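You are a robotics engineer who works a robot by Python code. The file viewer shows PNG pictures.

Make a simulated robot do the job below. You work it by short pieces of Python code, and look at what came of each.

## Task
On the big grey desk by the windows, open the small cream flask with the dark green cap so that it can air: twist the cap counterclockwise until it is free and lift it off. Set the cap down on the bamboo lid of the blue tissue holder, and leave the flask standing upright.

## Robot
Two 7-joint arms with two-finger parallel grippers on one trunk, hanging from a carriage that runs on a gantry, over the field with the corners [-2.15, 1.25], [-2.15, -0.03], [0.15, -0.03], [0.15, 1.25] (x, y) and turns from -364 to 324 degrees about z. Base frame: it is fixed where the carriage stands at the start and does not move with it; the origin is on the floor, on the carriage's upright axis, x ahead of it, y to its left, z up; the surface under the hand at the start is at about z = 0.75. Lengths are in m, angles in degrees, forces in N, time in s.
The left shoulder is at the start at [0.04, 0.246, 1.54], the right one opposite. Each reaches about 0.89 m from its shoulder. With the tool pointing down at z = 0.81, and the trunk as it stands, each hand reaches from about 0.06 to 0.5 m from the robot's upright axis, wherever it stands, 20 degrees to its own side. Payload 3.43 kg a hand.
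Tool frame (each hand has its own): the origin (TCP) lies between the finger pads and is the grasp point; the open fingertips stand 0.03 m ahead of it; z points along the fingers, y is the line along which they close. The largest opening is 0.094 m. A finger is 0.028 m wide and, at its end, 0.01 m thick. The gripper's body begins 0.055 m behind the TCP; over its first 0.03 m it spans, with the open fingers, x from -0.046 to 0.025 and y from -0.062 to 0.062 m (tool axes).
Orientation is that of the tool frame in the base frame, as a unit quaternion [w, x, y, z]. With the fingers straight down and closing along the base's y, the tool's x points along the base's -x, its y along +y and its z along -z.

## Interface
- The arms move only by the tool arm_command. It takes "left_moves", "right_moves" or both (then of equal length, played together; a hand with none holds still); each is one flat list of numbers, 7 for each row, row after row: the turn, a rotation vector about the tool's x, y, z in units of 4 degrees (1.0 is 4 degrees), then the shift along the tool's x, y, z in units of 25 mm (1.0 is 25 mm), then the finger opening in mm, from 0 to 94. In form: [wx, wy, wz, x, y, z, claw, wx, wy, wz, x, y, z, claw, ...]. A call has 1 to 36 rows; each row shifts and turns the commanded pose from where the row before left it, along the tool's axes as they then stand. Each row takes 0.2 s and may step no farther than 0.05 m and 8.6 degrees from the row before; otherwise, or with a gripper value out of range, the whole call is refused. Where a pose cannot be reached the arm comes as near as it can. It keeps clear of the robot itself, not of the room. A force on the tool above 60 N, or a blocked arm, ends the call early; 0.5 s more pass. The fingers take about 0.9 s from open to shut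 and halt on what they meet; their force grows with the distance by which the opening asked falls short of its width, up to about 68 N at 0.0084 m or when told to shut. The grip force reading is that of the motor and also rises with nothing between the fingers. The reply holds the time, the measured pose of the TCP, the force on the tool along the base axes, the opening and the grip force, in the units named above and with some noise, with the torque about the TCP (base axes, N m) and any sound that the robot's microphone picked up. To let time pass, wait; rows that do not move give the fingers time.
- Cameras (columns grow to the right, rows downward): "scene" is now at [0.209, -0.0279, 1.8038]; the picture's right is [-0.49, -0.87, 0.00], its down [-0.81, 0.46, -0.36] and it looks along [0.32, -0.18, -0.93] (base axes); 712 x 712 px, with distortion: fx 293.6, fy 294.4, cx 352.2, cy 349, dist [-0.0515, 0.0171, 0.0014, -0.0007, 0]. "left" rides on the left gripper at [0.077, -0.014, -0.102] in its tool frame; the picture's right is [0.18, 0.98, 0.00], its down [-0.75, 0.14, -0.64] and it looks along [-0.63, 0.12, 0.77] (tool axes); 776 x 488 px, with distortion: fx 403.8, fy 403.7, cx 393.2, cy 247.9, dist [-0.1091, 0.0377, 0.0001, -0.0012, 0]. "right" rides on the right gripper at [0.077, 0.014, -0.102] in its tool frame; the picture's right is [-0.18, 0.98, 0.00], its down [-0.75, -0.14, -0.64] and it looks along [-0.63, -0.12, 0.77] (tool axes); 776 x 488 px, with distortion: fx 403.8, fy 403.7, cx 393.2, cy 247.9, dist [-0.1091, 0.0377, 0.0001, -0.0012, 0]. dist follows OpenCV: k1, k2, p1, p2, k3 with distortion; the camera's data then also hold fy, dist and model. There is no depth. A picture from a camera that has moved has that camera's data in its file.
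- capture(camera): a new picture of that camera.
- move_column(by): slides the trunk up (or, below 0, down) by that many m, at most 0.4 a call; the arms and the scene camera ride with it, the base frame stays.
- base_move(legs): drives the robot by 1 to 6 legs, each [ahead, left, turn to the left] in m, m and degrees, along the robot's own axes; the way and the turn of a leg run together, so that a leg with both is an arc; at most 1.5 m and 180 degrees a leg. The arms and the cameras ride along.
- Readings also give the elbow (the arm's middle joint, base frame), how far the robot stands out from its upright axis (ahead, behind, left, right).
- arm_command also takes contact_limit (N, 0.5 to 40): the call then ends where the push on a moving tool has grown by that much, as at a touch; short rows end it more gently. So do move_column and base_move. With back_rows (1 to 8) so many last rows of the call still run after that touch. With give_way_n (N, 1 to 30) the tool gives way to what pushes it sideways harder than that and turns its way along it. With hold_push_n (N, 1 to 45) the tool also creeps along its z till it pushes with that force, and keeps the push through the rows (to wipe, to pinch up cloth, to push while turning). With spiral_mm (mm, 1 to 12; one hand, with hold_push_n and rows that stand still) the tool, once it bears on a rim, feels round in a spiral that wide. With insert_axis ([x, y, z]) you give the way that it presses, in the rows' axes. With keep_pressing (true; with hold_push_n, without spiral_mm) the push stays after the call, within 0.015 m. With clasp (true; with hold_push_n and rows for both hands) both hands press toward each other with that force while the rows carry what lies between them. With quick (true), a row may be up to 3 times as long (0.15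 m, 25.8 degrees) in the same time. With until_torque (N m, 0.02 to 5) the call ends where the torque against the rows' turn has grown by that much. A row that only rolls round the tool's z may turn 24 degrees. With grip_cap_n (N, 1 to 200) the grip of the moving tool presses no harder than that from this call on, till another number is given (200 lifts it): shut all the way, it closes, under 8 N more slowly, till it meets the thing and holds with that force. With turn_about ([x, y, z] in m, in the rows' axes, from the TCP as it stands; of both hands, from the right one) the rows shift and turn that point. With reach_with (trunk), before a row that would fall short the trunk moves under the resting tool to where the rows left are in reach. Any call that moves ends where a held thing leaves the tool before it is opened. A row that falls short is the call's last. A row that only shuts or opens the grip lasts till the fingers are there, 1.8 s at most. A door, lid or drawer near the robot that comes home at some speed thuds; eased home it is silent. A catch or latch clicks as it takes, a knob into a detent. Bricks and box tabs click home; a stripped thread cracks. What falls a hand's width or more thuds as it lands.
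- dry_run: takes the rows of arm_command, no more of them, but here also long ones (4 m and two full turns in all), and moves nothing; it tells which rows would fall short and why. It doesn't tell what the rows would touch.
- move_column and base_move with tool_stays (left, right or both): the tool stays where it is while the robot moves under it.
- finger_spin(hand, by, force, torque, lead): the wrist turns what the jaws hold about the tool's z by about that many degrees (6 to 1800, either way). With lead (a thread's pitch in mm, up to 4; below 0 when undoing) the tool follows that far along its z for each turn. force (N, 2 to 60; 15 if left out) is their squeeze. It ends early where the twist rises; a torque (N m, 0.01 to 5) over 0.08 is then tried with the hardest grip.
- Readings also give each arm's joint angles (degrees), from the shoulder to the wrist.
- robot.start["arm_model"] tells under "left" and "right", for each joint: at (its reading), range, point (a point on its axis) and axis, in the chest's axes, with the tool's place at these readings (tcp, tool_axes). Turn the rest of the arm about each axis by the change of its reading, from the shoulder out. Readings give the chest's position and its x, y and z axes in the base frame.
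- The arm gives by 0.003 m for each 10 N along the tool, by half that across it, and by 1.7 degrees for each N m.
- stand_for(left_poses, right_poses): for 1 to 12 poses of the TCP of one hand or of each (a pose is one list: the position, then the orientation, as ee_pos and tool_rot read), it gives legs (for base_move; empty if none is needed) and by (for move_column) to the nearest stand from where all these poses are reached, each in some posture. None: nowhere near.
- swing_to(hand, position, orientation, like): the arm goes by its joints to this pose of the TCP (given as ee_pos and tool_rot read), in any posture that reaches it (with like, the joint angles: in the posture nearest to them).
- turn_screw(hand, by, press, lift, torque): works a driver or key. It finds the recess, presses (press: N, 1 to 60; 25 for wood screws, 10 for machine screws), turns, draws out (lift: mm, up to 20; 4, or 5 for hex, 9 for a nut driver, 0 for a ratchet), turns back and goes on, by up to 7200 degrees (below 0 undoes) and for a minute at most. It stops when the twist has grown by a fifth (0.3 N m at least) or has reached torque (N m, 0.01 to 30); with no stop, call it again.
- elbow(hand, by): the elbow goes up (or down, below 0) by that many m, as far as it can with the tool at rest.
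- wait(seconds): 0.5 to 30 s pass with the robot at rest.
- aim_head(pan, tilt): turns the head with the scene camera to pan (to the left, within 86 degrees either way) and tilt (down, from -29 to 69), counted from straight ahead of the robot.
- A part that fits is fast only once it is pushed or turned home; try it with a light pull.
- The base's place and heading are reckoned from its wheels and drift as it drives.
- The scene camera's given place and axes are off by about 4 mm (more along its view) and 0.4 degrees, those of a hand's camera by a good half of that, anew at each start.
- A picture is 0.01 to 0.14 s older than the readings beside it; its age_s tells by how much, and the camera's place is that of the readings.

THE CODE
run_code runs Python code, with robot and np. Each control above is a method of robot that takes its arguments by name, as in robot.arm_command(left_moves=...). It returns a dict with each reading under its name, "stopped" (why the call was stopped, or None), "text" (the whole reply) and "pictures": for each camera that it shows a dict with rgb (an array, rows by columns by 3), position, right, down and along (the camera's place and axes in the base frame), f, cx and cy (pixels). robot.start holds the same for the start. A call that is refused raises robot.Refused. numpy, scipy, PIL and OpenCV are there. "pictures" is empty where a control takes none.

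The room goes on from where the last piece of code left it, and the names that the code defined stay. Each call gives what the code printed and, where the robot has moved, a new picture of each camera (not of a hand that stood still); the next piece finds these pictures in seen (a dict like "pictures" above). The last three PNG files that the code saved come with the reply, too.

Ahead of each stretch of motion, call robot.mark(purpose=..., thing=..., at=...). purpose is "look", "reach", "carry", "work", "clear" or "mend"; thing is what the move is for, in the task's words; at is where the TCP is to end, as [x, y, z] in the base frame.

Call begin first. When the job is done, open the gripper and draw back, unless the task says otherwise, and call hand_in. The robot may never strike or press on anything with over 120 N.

Request:
begin()

```text
The code runs in /workdir/runs/start0.
t: 0.0
left_ee_pos: [0.4729, 0.238, 1.0523]
left_tool_rot: [-0.001, 0.0, 1.0, 0.001]
left_force: [0.0, -0.7, -0.3]
left_ft_torque: [-0.02, -0.01, 0.0]
left_width: 0.094
left_grip_force: 0.1
left_joint angles: [6.9, 0.1, -1.7, 93.7, 1.9, -100.6, -0.2]
left_elbow: [0.1107, 0.2439, 1.207]
right_ee_pos: [0.5194, -0.1144, 1.0901]
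right_tool_rot: [0.0, 0.0, 1.0, 0.0]
right_force: [0.2, 0.1, -0.5]
right_ft_torque: [0.02, 0.0, -0.02]
right_width: 0.094
right_grip_force: 0.1
right_joint angles: [18.1, -4.8, -15.1, 84.4, 1.2, -103.1, 14.6]
right_elbow: [0.174, -0.2105, 1.2276]
trunk travel left (down, up): [-0.693, 0.088]
robot x, y, heading: [-0.0016, 0.0034, 0.2]
stands out: [0.566, 0.094, 0.304, 0.308]
chest position: [0.0, 0.0006, 1.5402]
chest axes: [[1.0, 0.0, 0.0], [0.0, 1.0, 0.0], [0.0, 0.0, 1.0]]
head pan, tilt: [-29.6, 68.8]
at 0 s; pictures: scene, right, left
```

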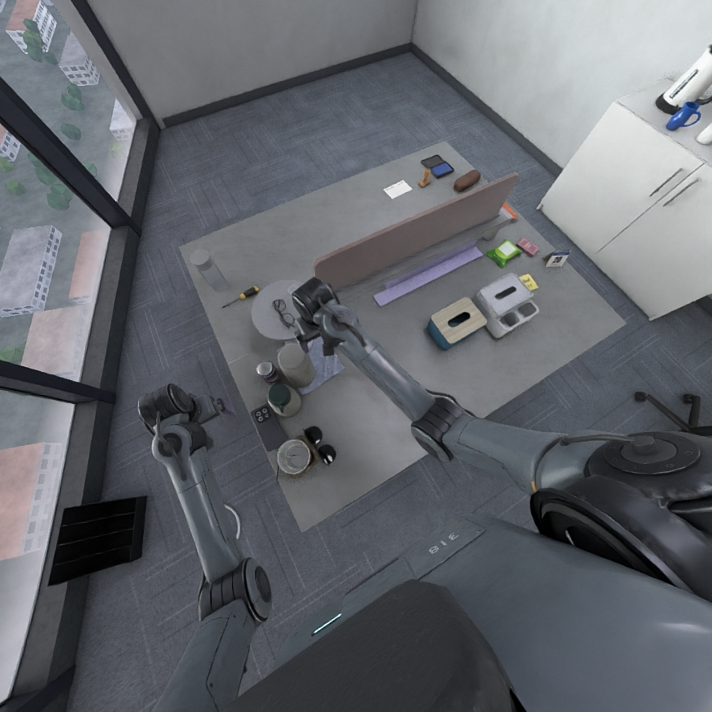

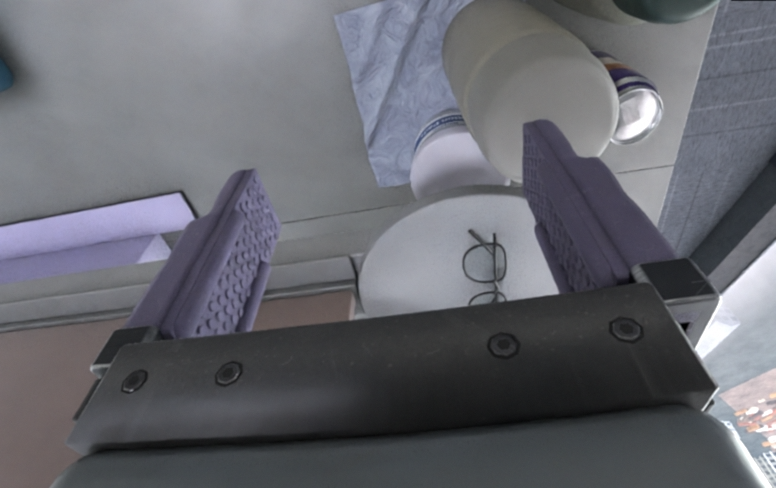

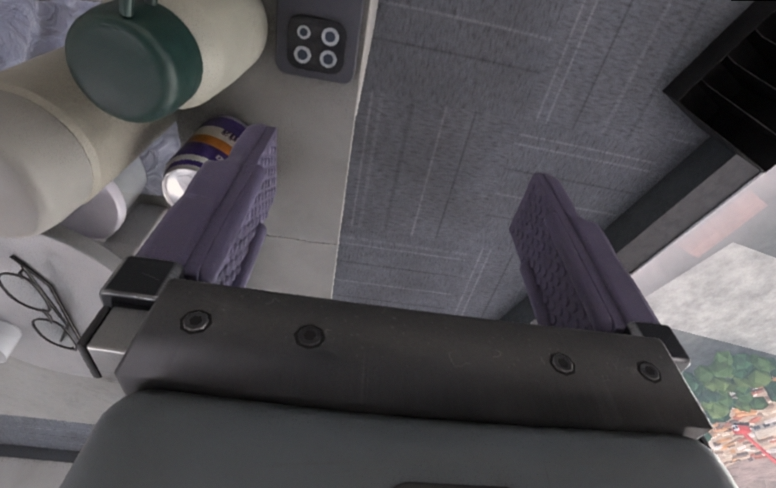

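```python
import numpy as np, cv2
from PIL import Image
S=robot.start
print(S.keys())
for k,p in S['pictures'].items():
    print(k,{a:(b if a!='rgb' else b.shape) for a,b in p.items()})
print(S['arm_model'])
def crop(p,x0,y0,x1,y1,s,name):
    im=p['rgb'][y0:y1,x0:x1]
    im=cv2.resize(im,None,fx=s,fy=s,interpolation=cv2.INTER_CUBIC)
    Image.fromarray(im).save(name)
crop(S['pictures']['scene'],220,270,380,490,5,'a.png')
crop(S['pictures']['scene'],400,240,580,380,5,'b.png')
crop(S['pictures']['left'],0,0,388,244,3,'c.png')
```

```text
dict_keys(['stopped', 'text', 't', 'left_ee_pos', 'left_tool_rot', 'left_force', 'left_ft_torque', 'left_width', 'left_grip_force', 'left_joint angles', 'left_elbow', 'right_ee_pos', 'right_tool_rot', 'right_force', 'right_ft_torque', 'right_width', 'right_grip_force', 'right_joint angles', 'right_elbow', 'trunk travel left (down, up)', 'robot x, y, heading', 'stands out', 'chest position', 'chest axes', 'head pan, tilt', 'pictures', 'arm_model'])
scene {'position': array([ 0.209 , -0.0279,  1.8038]), 'right': array([-0.4945, -0.8692,  0.    ]), 'down': array([-0.8101,  0.4609, -0.3624]), 'along': array([ 0.315 , -0.1792, -0.932 ]), 'f': 293.6, 'cx': 352.2, 'cy': 349.0, 'fy': 294.4, 'dist': array([-0.0515,  0.0171,  0.0014, -0.0007,  0.    ]), 'model': 'radial', 'age_s': 0.023, 'rgb': (712, 712, 3)}
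right {'position': array([ 0.4437, -0.0983,  1.1927]), 'right': array([1.843e-01, 9.829e-01, 4.000e-04]), 'down': array([ 0.7535, -0.1416,  0.6421]), 'along': array([ 0.6311, -0.118 , -0.7667]), 'f': 403.8, 'cx': 393.2, 'cy': 247.9, 'fy': 403.7, 'dist': array([-1.091e-01,  3.770e-02,  1.000e-04, -1.200e-03,  0.000e+00]), 'model': 'radial', 'age_s': 0.031, 'rgb': (488, 776, 3)}
left {'position': array([0.3961, 0.2241, 1.1543]), 'right': array([-0.1845,  0.9828, -0.0011]), 'down': array([0.7528, 0.1419, 0.6427]), 'along': array([ 0.6318,  0.1178, -0.7661]), 'f': 403.8, 'cx': 393.2, 'cy': 247.9, 'fy': 403.7, 'dist': array([-1.091e-01,  3.770e-02,  1.000e-04, -1.200e-03,  0.000e+00]), 'model': 'radial', 'age_s': 0.038, 'rgb': (488, 776, 3)}
{'left': {'at': [6.93, 0.15, -1.72, 93.67, 1.92, -100.6, -0.2], 'range': [[-66.0, 170.0], [-23.0, 147.0], [-147.0, 147.0], [2.0, 144.0], [-84.0, 84.0], [-115.0, 115.0], [-172.0, 172.0]], 'point': [[0.04, 0.1732, 0.0], [0.04, 0.2462, 0.0], [0.0523, 0.2464, -0.1009], [0.1119, 0.2461, -0.3325], [0.3958, 0.2376, -0.3112], [0.4726, 0.2379, -0.2969], [0.4726, 0.2379, -0.3519]], 'axis': [[0.0, -1.0, 0.0], [0.9927, 0.0, 0.1207], [-0.1207, -0.0026, 0.9927], [-0.0296, -0.9995, -0.0062], [-0.1839, -0.0007, 0.9829], [0.0034, -1.0, 0.0], [0.0, 0.0, 1.0]], 'slides': [False, False, False, False, False, False, False], 'tcp': [0.4726, 0.2379, -0.4869], 'tool_axes': [[-1.0, 0.0, 0.0], [0.0, 1.0, 0.0], [0.0, 0.0, -1.0]]}, 'right': {'at': [18.14, -4.76, -15.07, 84.37, 1.21, -103.1, 14.6], 'range': [[-66.0, 170.0], [-23.0, 147.0], [-147.0, 147.0], [2.0, 144.0], [-84.0, 84.0], [-115.0, 115.0], [-172.0, 172.0]], 'point': [[0.04, -0.1732, 0.0], [0.04, -0.2462, 0.0], [0.0715, -0.2377, -0.0962], [0.1736, -0.21, -0.3108], [0.4457, -0.1329, -0.2771], [0.5193, -0.1137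, -0.2594], [0.5193, -0.1137, -0.3144]], 'axis': [[0.0, -1.0, 0.0], [-0.9503, 0.0, -0.3114], [0.3103, 0.083, -0.947], [0.272, -0.9623, 0.0048], [0.2194, 0.0572, -0.974], [0.2521, -0.9677, 0.0], [0.0, 0.0, -1.0]], 'slides': [False, False, False, False, False, False, False], 'tcp': [0.5193, -0.1137, -0.4494], 'tool_axes': [[-1.0, 0.0001, 0.0], [0.0001, 1.0, 0.0], [0.0, 0.0, -1.0]]}}
at 0 s; pictures: a.png, b.png, c.png
```

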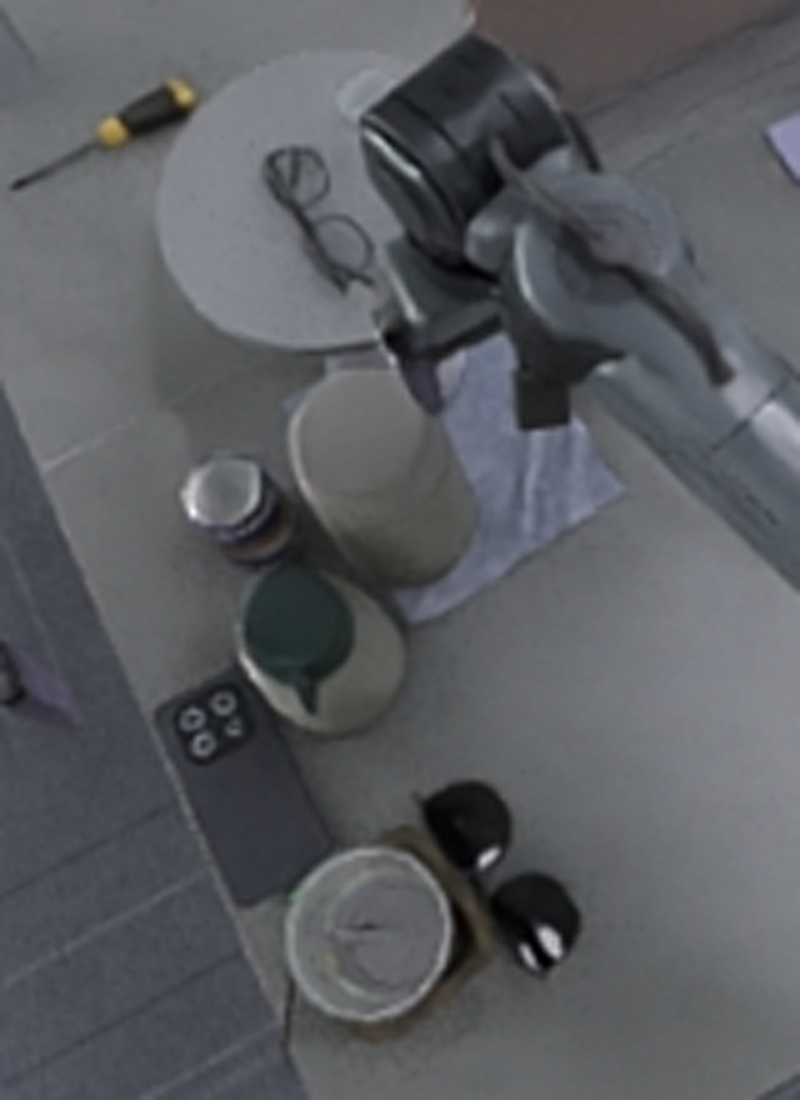

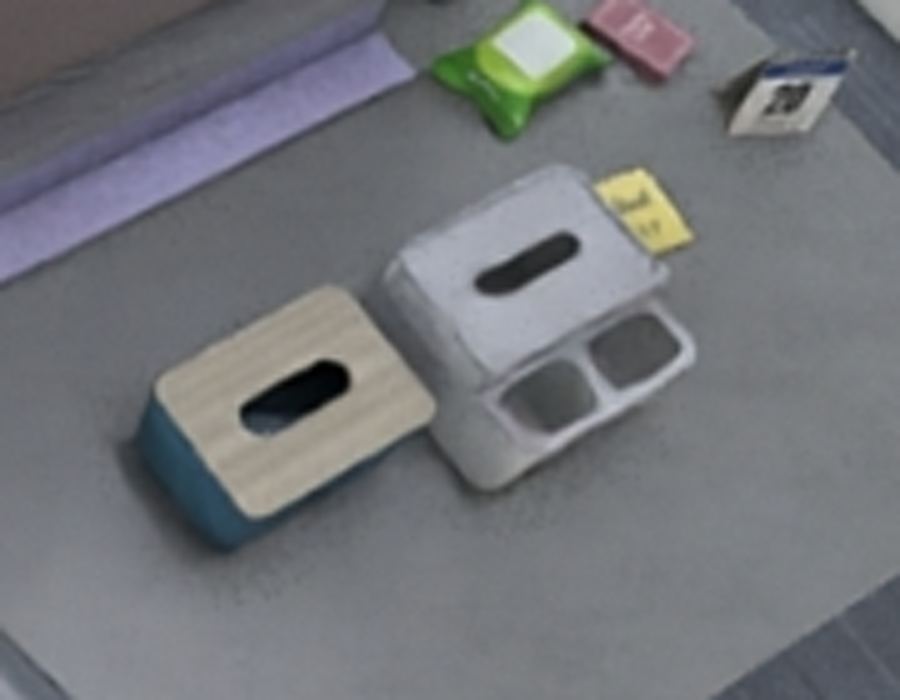

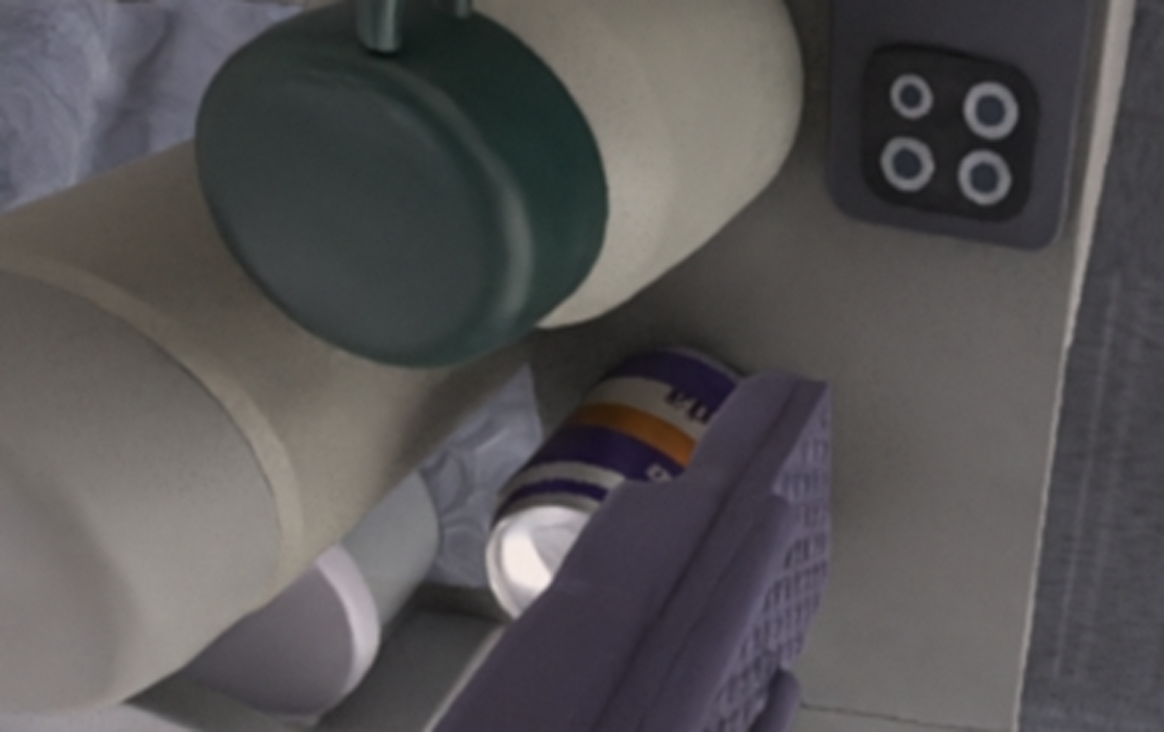

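```python
def Kd(p):
    return np.array([[p['f'],0,p['cx']],[0,p.get('fy',p['f']),p['cy']],[0,0,1.]]), np.array(p['dist'],float)
def Rc(p):
    R=np.array([p['right'],p['down'],p['along']],float).T
    U,_,Vt=np.linalg.svd(R); return U@Vt
def ray(p,u,v):
    K,d=Kd(p)
    n=cv2.undistortPointsIter(np.array([[[u,v]]],float),K,d,None,None,(3,100,1e-9))[0,0]
    r=Rc(p)@np.array([n[0],n[1],1.]); return np.array(p['position'],float), r/np.linalg.norm(r)
def onz(p,u,v,z):
    o,r=ray(p,u,v); return o+r*(z-o[2])/r[2]
def proj(p,X):
    X=np.atleast_2d(np.array(X,float)); K,d=Kd(p)
    c=(X-p['position'])@Rc(p)
    return cv2.projectPoints(c.reshape(-1,1,3),np.zeros(3),np.zeros(3),K,d)[0].reshape(-1,2)
def tri(*obs):
    A=np.zeros((3,3));b=np.zeros(3);rs=[]
    for p,u,v in obs:
        o,r=ray(p,u,v);M=np.eye(3)-np.outer(r,r);A+=M;b+=M@o;rs.append((o,M))
    X=np.linalg.solve(A,b)
    return X,[float(np.linalg.norm(M@(X-o))) for o,M in rs]
np.set_printoptions(precision=4,suppress=True)
P0=S['pictures'];sc,L,Rr=P0['scene'],P0['left'],P0['right']
a=lambda u,v:(220+(u+.5)/5-.5,270+(v+.5)/5-.5)
b=lambda u,v:(400+(u+.5)/5-.5,240+(v+.5)/5-.5)
c=lambda u,v:((u+.5)/3-.5,(v+.5)/3-.5)
print('cap top',tri((sc,*a(293,617)),(L,*c(365,215))))
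print('phone cam',tri((sc,*a(213,724)),(L,*c(950,135))))
print('can top',tri((sc,*a(224,492)),(L,*c(550,560)),(Rr,636,115)))
print('tall top',tri((sc,*a(358,430)),(Rr,548,125)))
for n,uv in dict(c1=(304,531),c2=(625,322),c3=(180,247),c4=(448,141)).items(): print(n,onz(sc,*uv,0.75))
for n,uv in dict(phone1=(158,705),phone2=(240,905),phone3=(240,665),phone4=(335,850),flaskbase=(335,665),cup=(370,932),gl1=(465,825),gl2=(535,920),tallbase=(410,520),can=(255,525)).items(): print(n,onz(sc,*a(*uv),0.75))
for z in (0.75,0.8,0.82,0.85):
  print(z,[onz(sc,*b(*uv),z) for uv in [(150,385),(338,280),(442,412),(252,525),(295,397)]])
print(onz(sc,*b(225,552),0.75),onz(sc,*b(135,445),0.75))
crop(Rr,388,0,776,244,3,'a.png')
crop(sc,250,360,320,430,14,'b.png')
```

```text
cap top (array([0.4962, 0.0717, 0.9051]), [0.0029527324986147593, 0.002952732498614713])
phone cam (array([0.5004, 0.1701, 0.7582]), [0.0042524647835016265, 0.004252464783501457])
can top (array([0.6048, 0.0815, 0.8681]), [0.006264743470031352, 0.005352685445443615, 0.0019621589018737695])
tall top (array([ 0.572 , -0.0161,  0.9382]), [0.00471284186734887, 0.004712841867348783])
c1 [0.1078 0.204  0.75  ]
c2 [ 0.1111 -1.2742  0.75  ]
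c3 [1.3872 0.2053 0.75  ]
c4 [ 1.374  -1.3011  0.75  ]
phone1 [0.539  0.2008 0.75  ]
phone2 [0.3852 0.2047 0.75  ]
phone3 [0.5363 0.1375 0.75  ]
phone4 [0.3861 0.1322 0.75  ]
flaskbase [0.5024 0.0774 0.75  ]
cup [0.3258 0.1345 0.75  ]
gl1 [0.3568 0.0462 0.75  ]
gl2 [0.2775 0.0332 0.75  ]
tallbase [ 0.5732 -0.0177  0.75  ]
can [0.6271 0.0851 0.75  ]
0.75 [array([ 0.5323, -0.572 ,  0.75  ]), array([ 0.5352, -0.768 ,  0.75  ]), array([ 0.3954, -0.7659,  0.75  ]), array([ 0.3927, -0.5711,  0.75  ]), array([ 0.4654, -0.6689,  0.75  ])]
0.8 [array([ 0.517 , -0.5462,  0.8   ]), array([ 0.5197, -0.7329,  0.8   ]), array([ 0.3866, -0.7309,  0.8   ]), array([ 0.384 , -0.5453,  0.8   ]), array([ 0.4532, -0.6384,  0.8   ])]
0.82 [array([ 0.5109, -0.5359,  0.82  ]), array([ 0.5135, -0.7189,  0.82  ]), array([ 0.383 , -0.7169,  0.82  ]), array([ 0.3805, -0.535 ,  0.82  ]), array([ 0.4484, -0.6263,  0.82  ])]
0.85 [array([ 0.5016, -0.5204,  0.85  ]), array([ 0.5042, -0.6978,  0.85  ]), array([ 0.3777, -0.6959,  0.85  ]), array([ 0.3753, -0.5195,  0.85  ]), array([ 0.4411, -0.608 ,  0.85  ])]
[ 0.385  -0.5392  0.75  ] [ 0.4944 -0.5305  0.75  ]
at 0 s; pictures: a.png, b.png
```

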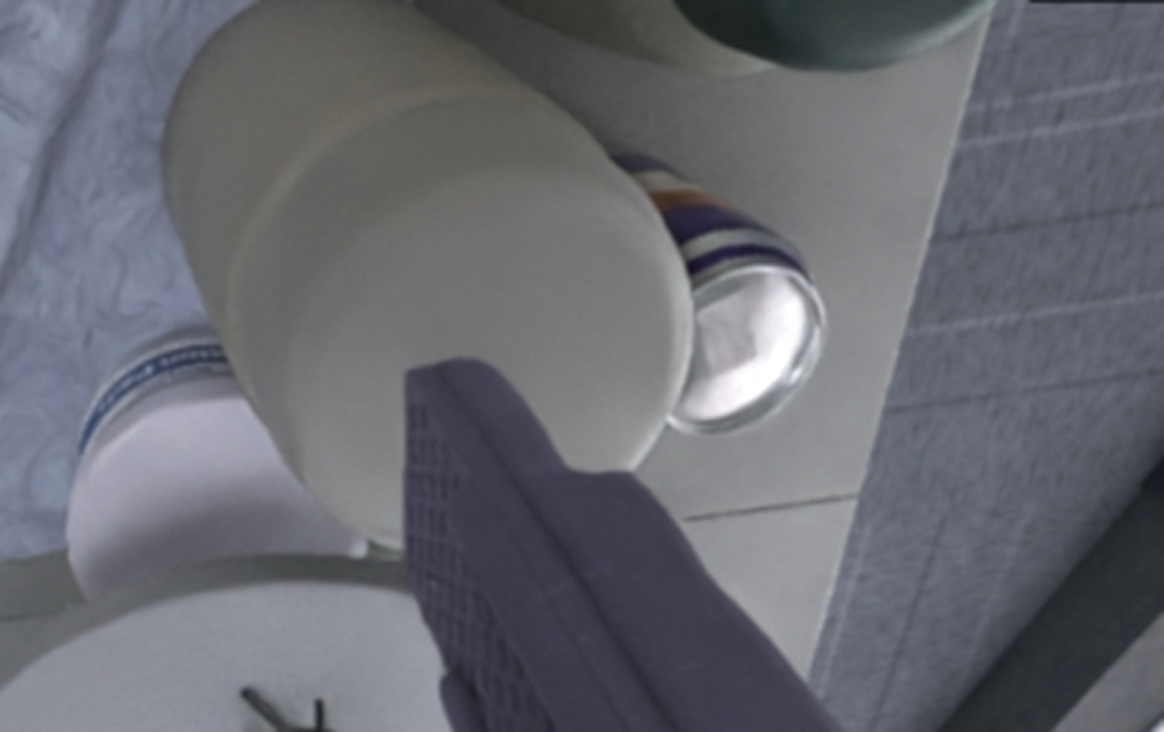

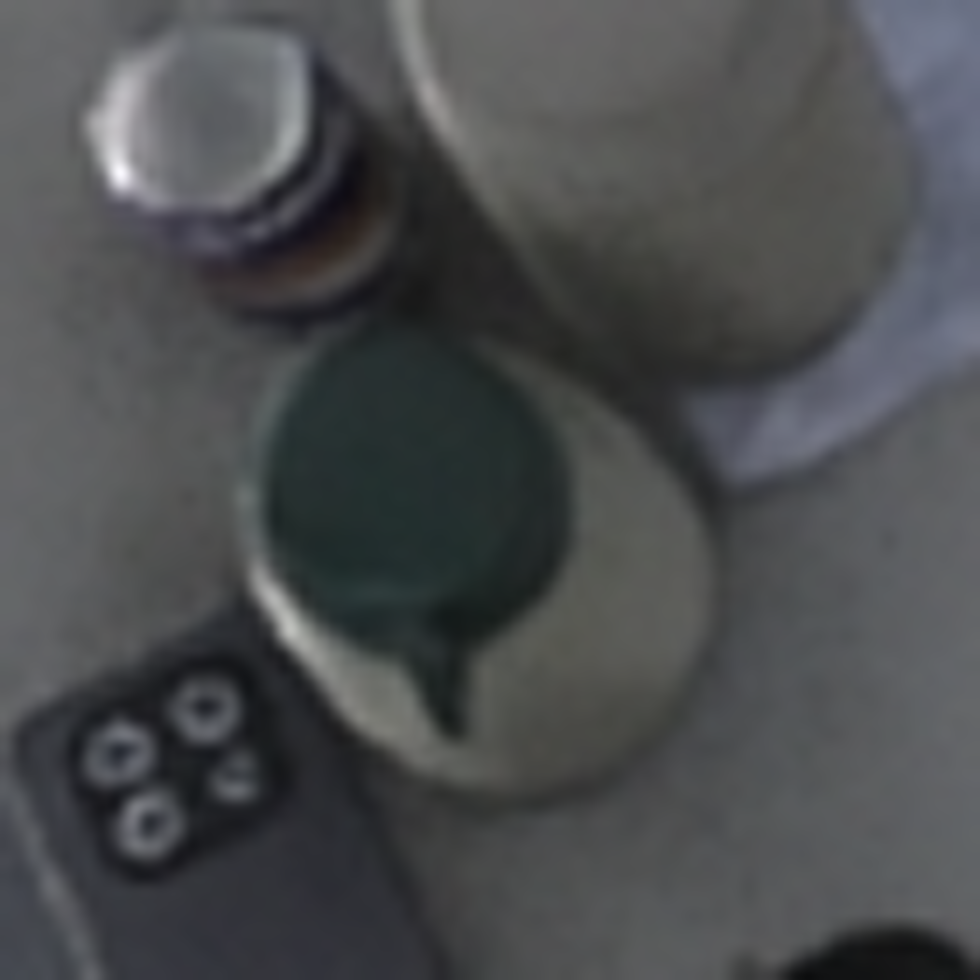

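```python
from scipy.optimize import least_squares
th=np.linspace(0,2*np.pi,180,endpoint=False)
def circ(x,y,z,r): return np.c_[x+r*np.cos(th),y+r*np.sin(th),np.full(len(th),z)]
def hull(p,x,y,prof):
    pts=np.vstack([proj(p,circ(x,y,z,r)) for z,r in prof]).astype(np.float32)
    return cv2.convexHull(pts)
def sd(h,pts): return np.array([cv2.pointPolygonTest(h,(float(u),float(v)),True) for u,v in pts])
def over(p,box,s,curves,name,gain=1.0):
    x0,y0,x1,y1=box
    im=cv2.resize(np.clip(p['rgb'][y0:y1,x0:x1]*gain,0,255).astype(np.uint8),None,fx=s,fy=s,interpolation=cv2.INTER_CUBIC)
    for C in curves:
        q=proj(p,C) if np.shape(C)[-1]==3 else np.reshape(C,(-1,2))
        q=((q-[x0,y0]+.5)*s-.5)
        cv2.polylines(im,[np.round(q*16).astype(np.int32)],True,(255,40,40),1,cv2.LINE_AA,4)
    Image.fromarray(im).save(name)
b14=lambda u,v:(250+(u+.5)/14-.5,360+(v+.5)/14-.5)
r3=lambda u,v:(388+(u+.5)/3-.5,(v+.5)/3-.5)
capL=[c(*q) for q in [(197,135),(205,190),(240,255),(300,320),(370,358),(430,365),(490,350),(540,320),(590,260),(608,210),(595,150),(550,80),(490,25),(215,80),(260,40),(330,10)]]
capS=[b14(*q) for q in [(265,490),(290,400),(370,325),(450,335),(530,410),(572,500),(550,590),(490,640),(340,635),(285,565)]]
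capR=[r3(*q) for q in [(678,2),(720,42),(790,66),(850,70),(920,52),(985,10)]]
def res(v):
    x,y,zt,zb,r,dx,dy=v
    prof=[(zt,r-0.003),(zt-0.003,r),(zb,r)]
    return np.r_[sd(hull(L,x,y,prof),capL),sd(hull(sc,x+dx,y+dy,prof),capS)*2,sd(hull(Rr,x,y,prof),capR)*.5,dx/0.006,dy/0.006]
o=least_squares(res,[0.496,0.072,0.905,0.88,0.03,0,0],diff_step=None,x_scale=0.001,jac='3-point',method='trf') 
def fit(res,x0,h=2e-4):
    def jac(v): 
        return np.array([(res(v+h*e)-res(v-h*e))/(2*h) for e in np.eye(len(v))]).T
    o=least_squares(res,np.array(x0,float),jac=jac,x_scale=0.001)
    J=jac(o.x); 
    return o.x,np.sqrt(np.diag(np.linalg.pinv(J.T@J))),o.fun
v,s_,f=fit(res,[0.496,0.072,0.905,0.88,0.03,0,0]);print(v,s_,f)
capv=v
bodyL=[c(*q) for q in [(545,327),(600,315),(660,275),(720,228),(775,170),(802,100),(795,40),(785,3)]]
bodyS=[b14(*q) for q in [(240,500),(250,580),(300,660),(380,760),(450,798),(540,800),(640,750),(705,650),(716,560),(680,460),(600,385),(520,345),(270,390)]]
bodyR=[r3(*q) for q in [(510,5),(580,40),(660,68),(730,76),(770,68)]]
def res2(v):
    x,y,zt,r,dx,dy=v
    prof=[(zt,r),(0.755,r),(0.75,r-0.004)]
    return np.r_[sd(hull(L,x,y,prof),bodyL),sd(hull(sc,x+dx,y+dy,prof),bodyS)*2,sd(hull(Rr,x,y,prof),bodyR)*.5,dx/0.006,dy/0.006]
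v2,s_,f=fit(res2,[0.496,0.072,0.86,0.045,0,0]);print(v2,s_,f)
x,y,zt,zb,r,dx,dy=v
over(L,(0,0,388,244),3,[circ(x,y,zt,r-.003),circ(x,y,zb,r),circ(v2[0],v2[1],v2[2],v2[3]),circ(v2[0],v2[1],.755,v2[3])],'a.png',1.3)
over(sc,(240,330,330,430),10,[circ(x+dx,y+dy,zt,r-.003),circ(x+dx,y+dy,zb,r),circ(v2[0]+v2[4],v2[1]+v2[5],v2[2],v2[3]),circ(v2[0]+v2[4],v2[1]+v2[5],.755,v2[3])],'b.png',1.6)
```

```text
[ 0.4906  0.0766  0.9123  0.8752  0.0333  0.0056 -0.0042] [0.0003 0.0005 0.0008 0.0013 0.0002 0.0008 0.0009] [-0.7515 -1.0528 -0.1789 -0.4395 -0.1365  1.1258  0.7794 -2.2234 -0.2043
 -1.7225 -0.2552  1.3618  0.1535  0.8606  0.9737 -1.8613  1.9305  0.928
 -1.6725 -0.0004  1.8553  1.3732  0.1916  0.1428 -0.9004  1.5397 -0.4512
 -0.2952  0.3069  1.6428  1.1114  0.3192  0.9321 -0.702 ]
[ 0.4876  0.0763  0.8526  0.0483  0.0117 -0.0013] [0.0006 0.0006 0.0022 0.0005 0.001  0.0008] [-0.7759  0.7545  1.0727 -1.797  -1.1838 -0.4838  1.25    0.9936 -0.2732
  1.4093  2.7682 -2.0767 -1.8279 -0.768   0.1232  0.4681 -0.3511 -2.2638
  0.0567  1.5707 -3.5052  0.17    0.0353  1.4826  1.2747  0.9141  1.9457
 -0.2203]
at 0 s; pictures: a.png, b.png
```

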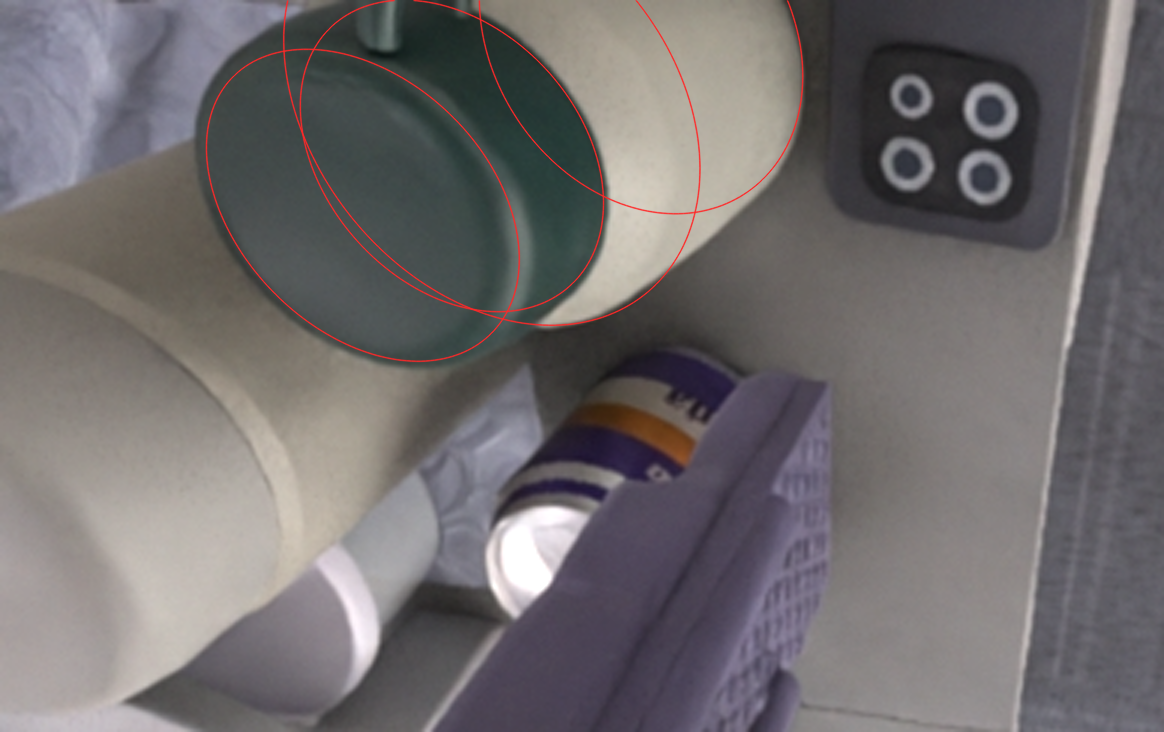

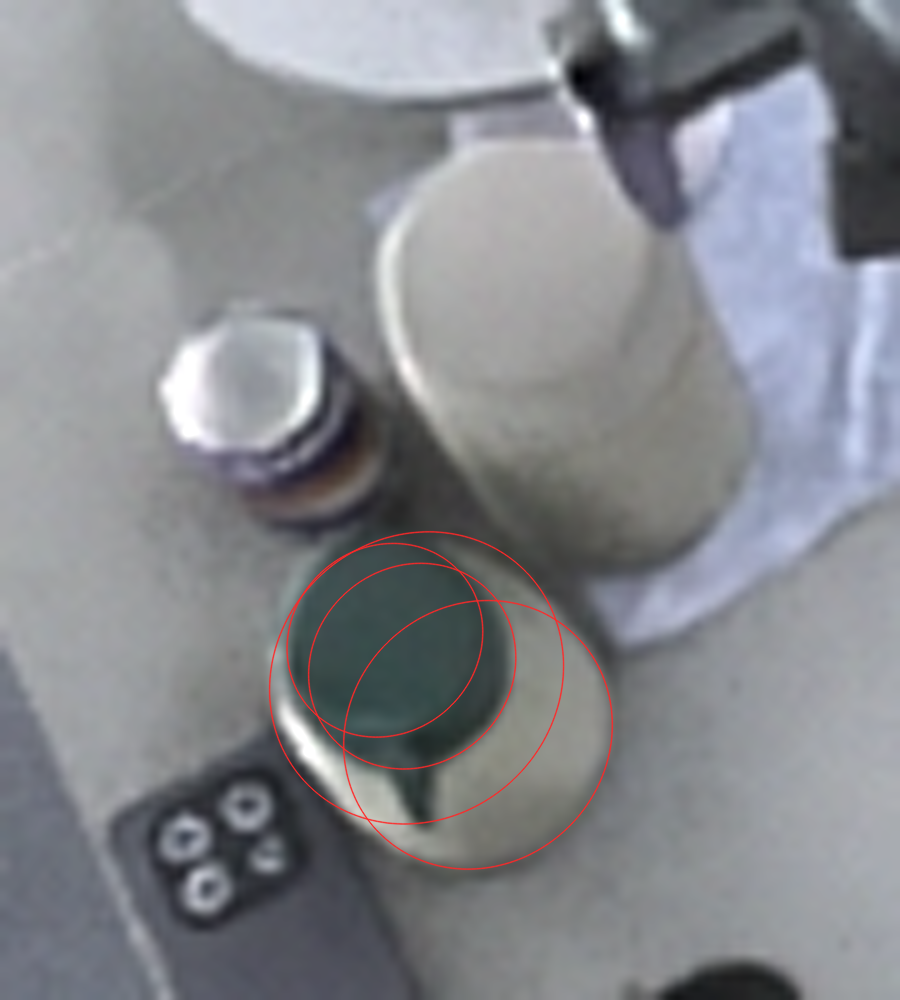

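```python
def avg(cam,n=8):
    ps=[robot.capture(camera=cam)['pictures'][cam] for i in range(n)]
    p=dict(ps[0]); p['rgb']=np.mean([q['rgb'].astype(float) for q in ps],0).round().astype(np.uint8)
    for k in ('position','right','down','along'): p[k]=np.mean([q[k] for q in ps],0)
    return p
sc0,L0,R0=avg('scene'),avg('left'),avg('right')
for p in (sc0,L0,R0): print(p['position'],p['along'])
over(L0,(40,0,300,160),5,[],'a.png',1.3)
over(sc0,(240,330,350,490),7,[],'b.png',1.5)
over(R0,(400,0,740,210),4,[],'c.png',1.5)
```

```text
[ 0.209  -0.0279  1.8038] [ 0.315  -0.1792 -0.932 ]
[0.3961 0.2241 1.1543] [ 0.6318  0.1178 -0.7661]
[ 0.4437 -0.0983  1.1927] [ 0.6311 -0.118  -0.7667]
at 0 s; pictures: a.png, b.png, c.png
```

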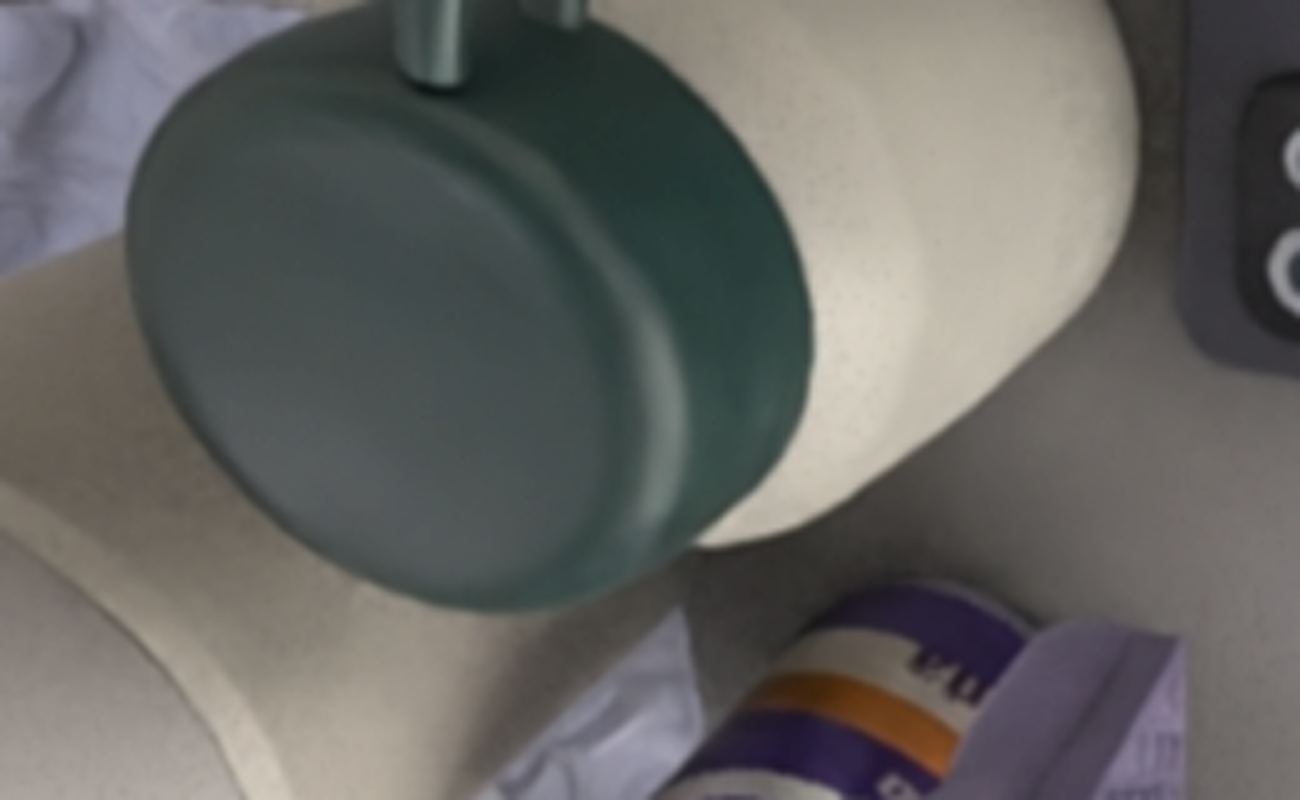

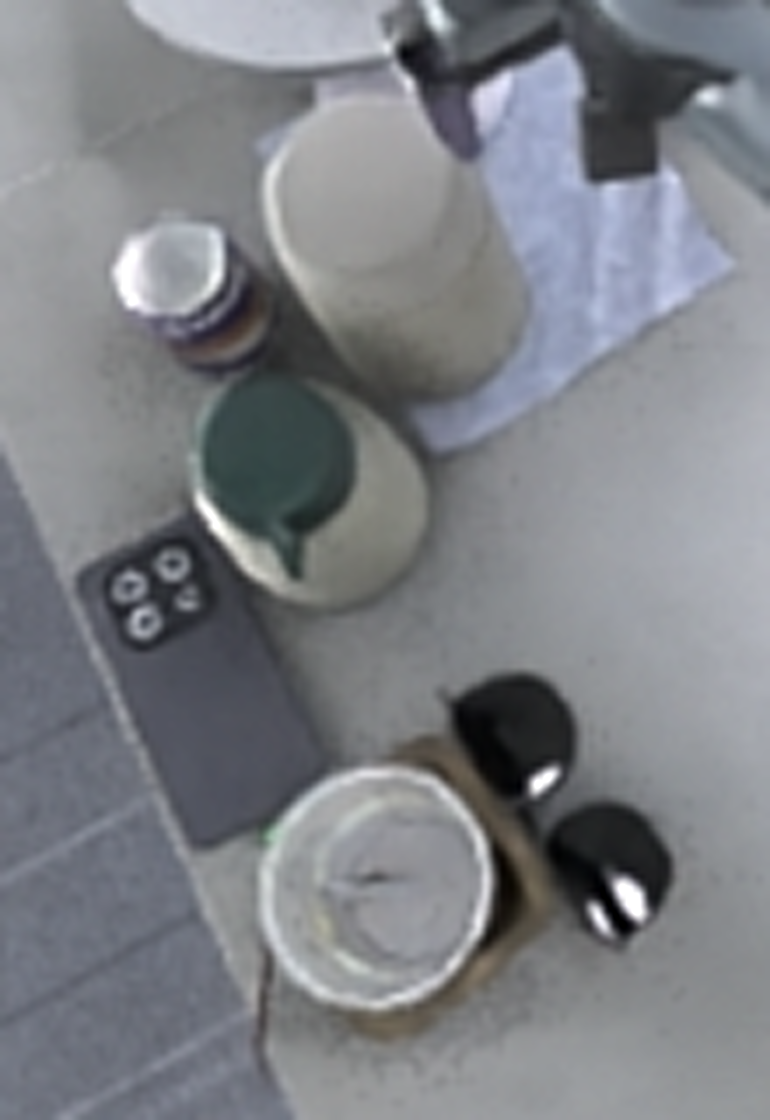

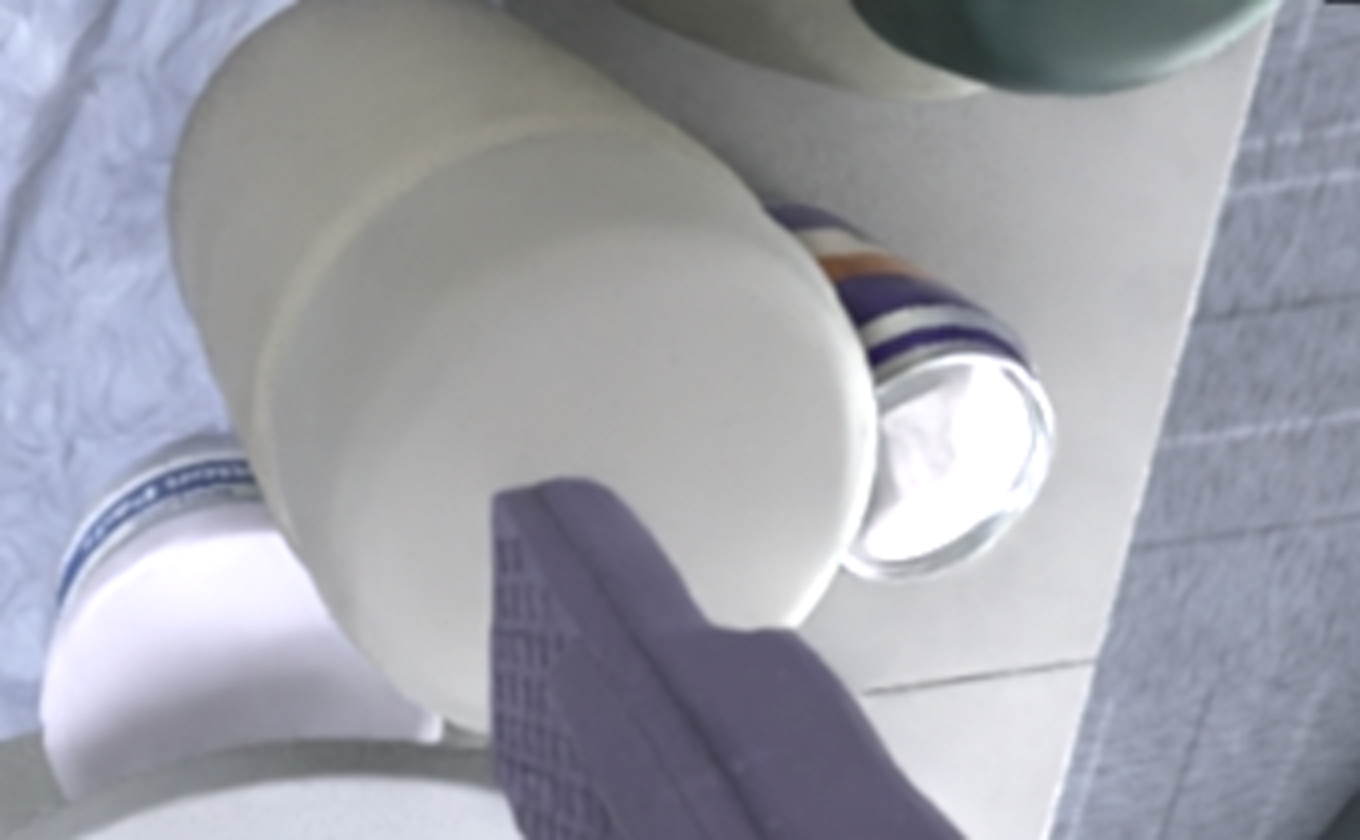

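```python
from scipy.spatial.transform import Rotation as Rot
def pert(p,d):
    q=dict(p); R=Rc(p); R2=R@Rot.from_rotvec(d[3:6]).as_matrix()
    q['position']=p['position']+R@d[:3]; q['right'],q['down'],q['along']=R2.T; return q
mk=lambda x0,y0,s:(lambda u,v:(x0+(u+.5)/s-.5,y0+(v+.5)/s-.5))
s7,l5,r4=mk(240,330,7),mk(40,0,5),mk(400,0,4)
pts=[ # scene, left, right
 (s7(128,585),c(985,177),None),(s7(172,565),c(907,163),None),(s7(144,621),c(990,110),None),(s7(189,597),c(911,96),None),
 (a(47,470),(335.5,243),r4(1093,660)),
 (s7(433,452),None,None),
 (s7(735,265),None,(335,15)),
 (s7(255,147),l5(682,606),None),
]
pts=[q for q in pts if sum(w is not None for w in q)>1]
X0=[tri(*[(p,*w) for p,w in zip((sc0,L0,R0),q) if w is not None]) for q in pts]
for q in X0: print(q)
capL=[l5(*q) for q in [(125,220),(135,300),(180,410),(270,515),(380,585),(500,613),(600,592),(680,548),(760,480),(805,400),(815,330),(785,220),(700,100),(610,28),(160,125),(230,62),(310,20)]]
capR=[r4(*q) for q in [(853,10),(900,55),(980,86),(1070,96),(1170,76),(1230,45),(1270,10)]]
capS=[s7(*q) for q in [(201,455),(218,400),(270,372),(325,392),(356,450),(343,505),(310,532),(245,528),(213,497)]]
bodyL=[l5(*q) for q in [(705,546),(790,533),(860,488),(970,407),(1070,315),(1120,235),(1140,140),(1130,60),(1108,5)]]
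bodyS=[s7(*q) for q in [(191,470),(198,510),(230,560),(275,597),(330,610),(385,590),(422,545),(430,495),(410,440),(375,400),(335,380),(205,410)]]
bodyR=[r4(*q) for q in [(622,3),(700,42),(800,80),(900,98),(970,94)]]
tallR=[r4(*q) for q in [(290,5),(215,75),(175,160),(168,220),(195,330),(245,450),(330,605),(400,688),(470,728),(810,605),(860,515),(876,420),(850,320),(770,212),(680,135),(600,70),(510,10)]]
tallS=[s7(*q) for q in [(340,100),(285,130),(262,190),(275,250),(310,315),(350,370),(415,398),(480,385),(520,345),(530,295),(505,230),(400,95)]]
tallL=[(0,71),(30,60),(60,48),(20,236),(45,233),(80,205),(110,178),(140,150),(165,125)]
canR=[r4(*q) for q in [(790,203),(850,225),(930,270),(1010,335),(1045,390),(1055,440),(1035,500),(980,555),(900,582),(850,568)]]
canS=[s7(*q) for q in [(112,270),(130,230),(175,217),(220,225),(250,270),(272,315),(260,355),(215,374),(170,358),(130,315)]]
canL=[c(*q) for q in [(487,555),(500,500),(545,440),(610,370),(670,347),(720,360),(510,615)]]
n=len(pts)
def unpack(v):
    return pert(sc0,v[0:6]),pert(L0,v[6:12]),pert(R0,v[12:18]),v[18:28],v[28:33],v[33:37],v[37:].reshape(-1,3)
def profs(v):
    s_,l_,r_,F,T,C,X=unpack(v)
    x,y,zt,zb,rc,zs,rb,rb2,zd,fil=F
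    return dict(cap=(x,y,[(zt,rc-.005),(zt-.0015,rc-.0015),(zt-.005,rc),(zb,rc)]),
      body=(x,y,[(zs+.004,rb-.002),(zs,rb),(zd+fil,rb2),(zd+.3*fil,rb2-.3*fil),(zd,rb2-fil)]),
      tall=(T[0],T[1],[(T[2],T[4]-.004),(T[2]-.004,T[4]),(T[2]-.04,T[3]),(zd+.006,T[3]),(zd,T[3]-.005)]),
      can=(C[0],C[1],[(C[2],C[3]-.003),(C[2]-.012,C[3]),(zd+.008,C[3]),(zd,C[3]-.004)]))
def resj(v):
    s_,l_,r_,F,T,C,X=unpack(v); P=profs(v); out=[]
    for key,obs in dict(cap=(capS,capL,capR),body=(bodyS,bodyL,bodyR),tall=(tallS,tallL,tallR),can=(canS,canL,canR)).items():
        for cam,ob,w in zip((s_,l_,r_),obs,(1.5,1,1)):
            out.append(sd(hull(cam,*P[key]),ob)*w*(1 if key in('cap','body') else .4))
    for q,x in zip(pts,X):
        for cam,w in zip((s_,l_,r_),q):
            if w is not None: out.append((proj(cam,x)[0]-w)*1.2)
    out.append(v[0:6]/np.array([.003,.003,.005,.005,.005,.005]))
    out.append(v[6:12]/np.array([.002,.002,.003,.003,.003,.003])); out.append(v[12:18]/np.array([.002,.002,.003,.003,.003,.003]))
    zd=F[8]; out.append([(zd-.75)/.005,(F[6]-F[7])/.001,(F[9]-.008)/.003]); out.append((X[4:,2]-zd-.001)/.002); out.append((X[:4,2]-zd-.011)/.002)
    return np.concatenate(out)
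v0=np.r_[np.zeros(18),.49,.076,.912,.875,.033,.85,.047,.047,.75,.008, .572,-.016,.94,.05,.045, .61,.08,.86,.027,np.concatenate([q[0] for q in X0])]
vj,sj,fj=fit(resj,v0)
print('cams',vj[:18].reshape(3,6));print('flask',vj[18:28],sj[18:28]);print('tall',vj[28:33],sj[28:33]);print('can',vj[33:37]);print(vj[37:].reshape(-1,3));print(np.round(fj,1))
s_,l_,r_,*_=unpack(vj);P=profs(vj)
over(l_,(0,0,388,244),3,[hull(l_,*P[k]) for k in P],'a.png',1.3)
over(s_,(240,330,350,490),7,[hull(s_,*P[k]) for k in P],'b.png',1.5)
over(r_,(400,0,740,210),4,[hull(r_,*P[k]) for k in P],'c.png',1.5)
```

```text
(array([0.512 , 0.182 , 0.7568]), [0.004696395344159325, 0.0046963953441591])
(array([0.5104, 0.1579, 0.759 ]), [0.003892243752990929, 0.003892243752991065])
(array([0.4906, 0.1816, 0.761 ]), [0.0044542787368531365, 0.004454278736853239])
(array([0.4912, 0.1574, 0.7583]), [0.004382882827833309, 0.004382882827833317])
(array([0.7424, 0.2104, 0.746 ]), [0.005814821841331687, 0.0030104793320245996, 0.003507238458347572])
(array([ 0.4927, -0.1573,  0.8254]), [0.0015883406896473483, 0.0015883406896473955])
(array([0.6468, 0.0238, 0.7607]), [0.04804967396125964, 0.04804967396125971])
cams [[-0.0022 -0.0008  0.0042 -0.0122  0.0084  0.0059]
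 [ 0.0002 -0.     -0.0066 -0.0057 -0.001  -0.0049]
 [-0.0002  0.0002  0.0029 -0.0036 -0.0022 -0.0006]]
flask [0.4904 0.0724 0.9136 0.875  0.0349 0.8535 0.0464 0.0487 0.7443 0.0073] [0.0018 0.0016 0.0025 0.0028 0.0003 0.0033 0.0005 0.0005 0.0035 0.0022]
tall [ 0.5656 -0.019   0.9483  0.0504  0.0451] [0.0022 0.0017 0.0038 0.0006 0.0014]
can [0.6099 0.0813 0.863  0.029 ]
[[ 0.5076  0.1802  0.7553]
 [ 0.5073  0.1554  0.7555]
 [ 0.487   0.1798  0.7554]
 [ 0.4872  0.1553  0.7554]
 [ 0.7423  0.2096  0.7459]
 [ 0.5059 -0.1698  0.7451]
 [ 0.612   0.0169  0.7428]]
[ 3.6  2.9  1.7  0.5  0.2 -1.  -1.2  0.   1.7 -0.5 -0.3 -0.8 -0.5 -0.
  0.4  1.8 -0.4 -0.9 -0.2 -0.5  0.4  0.9  0.1  1.1  1.7 -1.4 -0.5 -1.7
 -1.4  1.3 -0.3 -1.  -0.5 -0.1  0.1 -1.4 -1.9 -1.4 -0.8 -0.4  0.  -0.6
 -1.   0.7 -1.7 -0.7 -0.2  1.2 -1.3 -0.9  0.1 -0.2 -0.2  0.4  1.2  0.1
  0.9  2.2 -0.1  1.3  0.7  0.4  0.2 -0.6 -0.8 -0.6 -0.8 -0.8 -0.5  0.
  0.7  0.5  0.6  0.2 -0.9 -1.4  0.5  0.3  0.1  0.4 -0.2 -0.1 -0.2 -0.5
 -0.8 -0.1  0.5  0.3 -0.  -0.1  0.   0.2  0.3  0.8  0.4 -0.8 -1.2  0.3
  0.7  1.  -0.2  0.3  0.3 -0.1 -0.1 -0.6 -0.2  0.3  0.  -0.7 -0.5  1.2
  1.3 -0.6  0.4 -0.5 -1.1 -0.   0.3  0.1 -0.1 -0.1 -0.2  0.  -0.2 -0.5
  0.  -0.1 -0.1 -1.2  0.2 -0.3 -0.  -0.5  0.1 -0.1 -0.1 -0.7  0.1 -0.2
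 -3.1 -1.3 -0.5 -0.7 -0.3 -0.4 -0.5 -1.2 -0.  -0.3 13.3 19.7 -0.3  7.1
 -0.7 -0.3  0.8 -2.4  1.7  1.2  0.1 -0.  -2.2 -1.9 -0.3 -1.6 -0.1  0.1
  1.  -1.2 -0.7 -0.2 -1.1 -2.3 -0.2  0.3 -0.1 -1.3  0.   0.1  0.   0. ]
at 0 s; pictures: a.png, b.png, c.png
```

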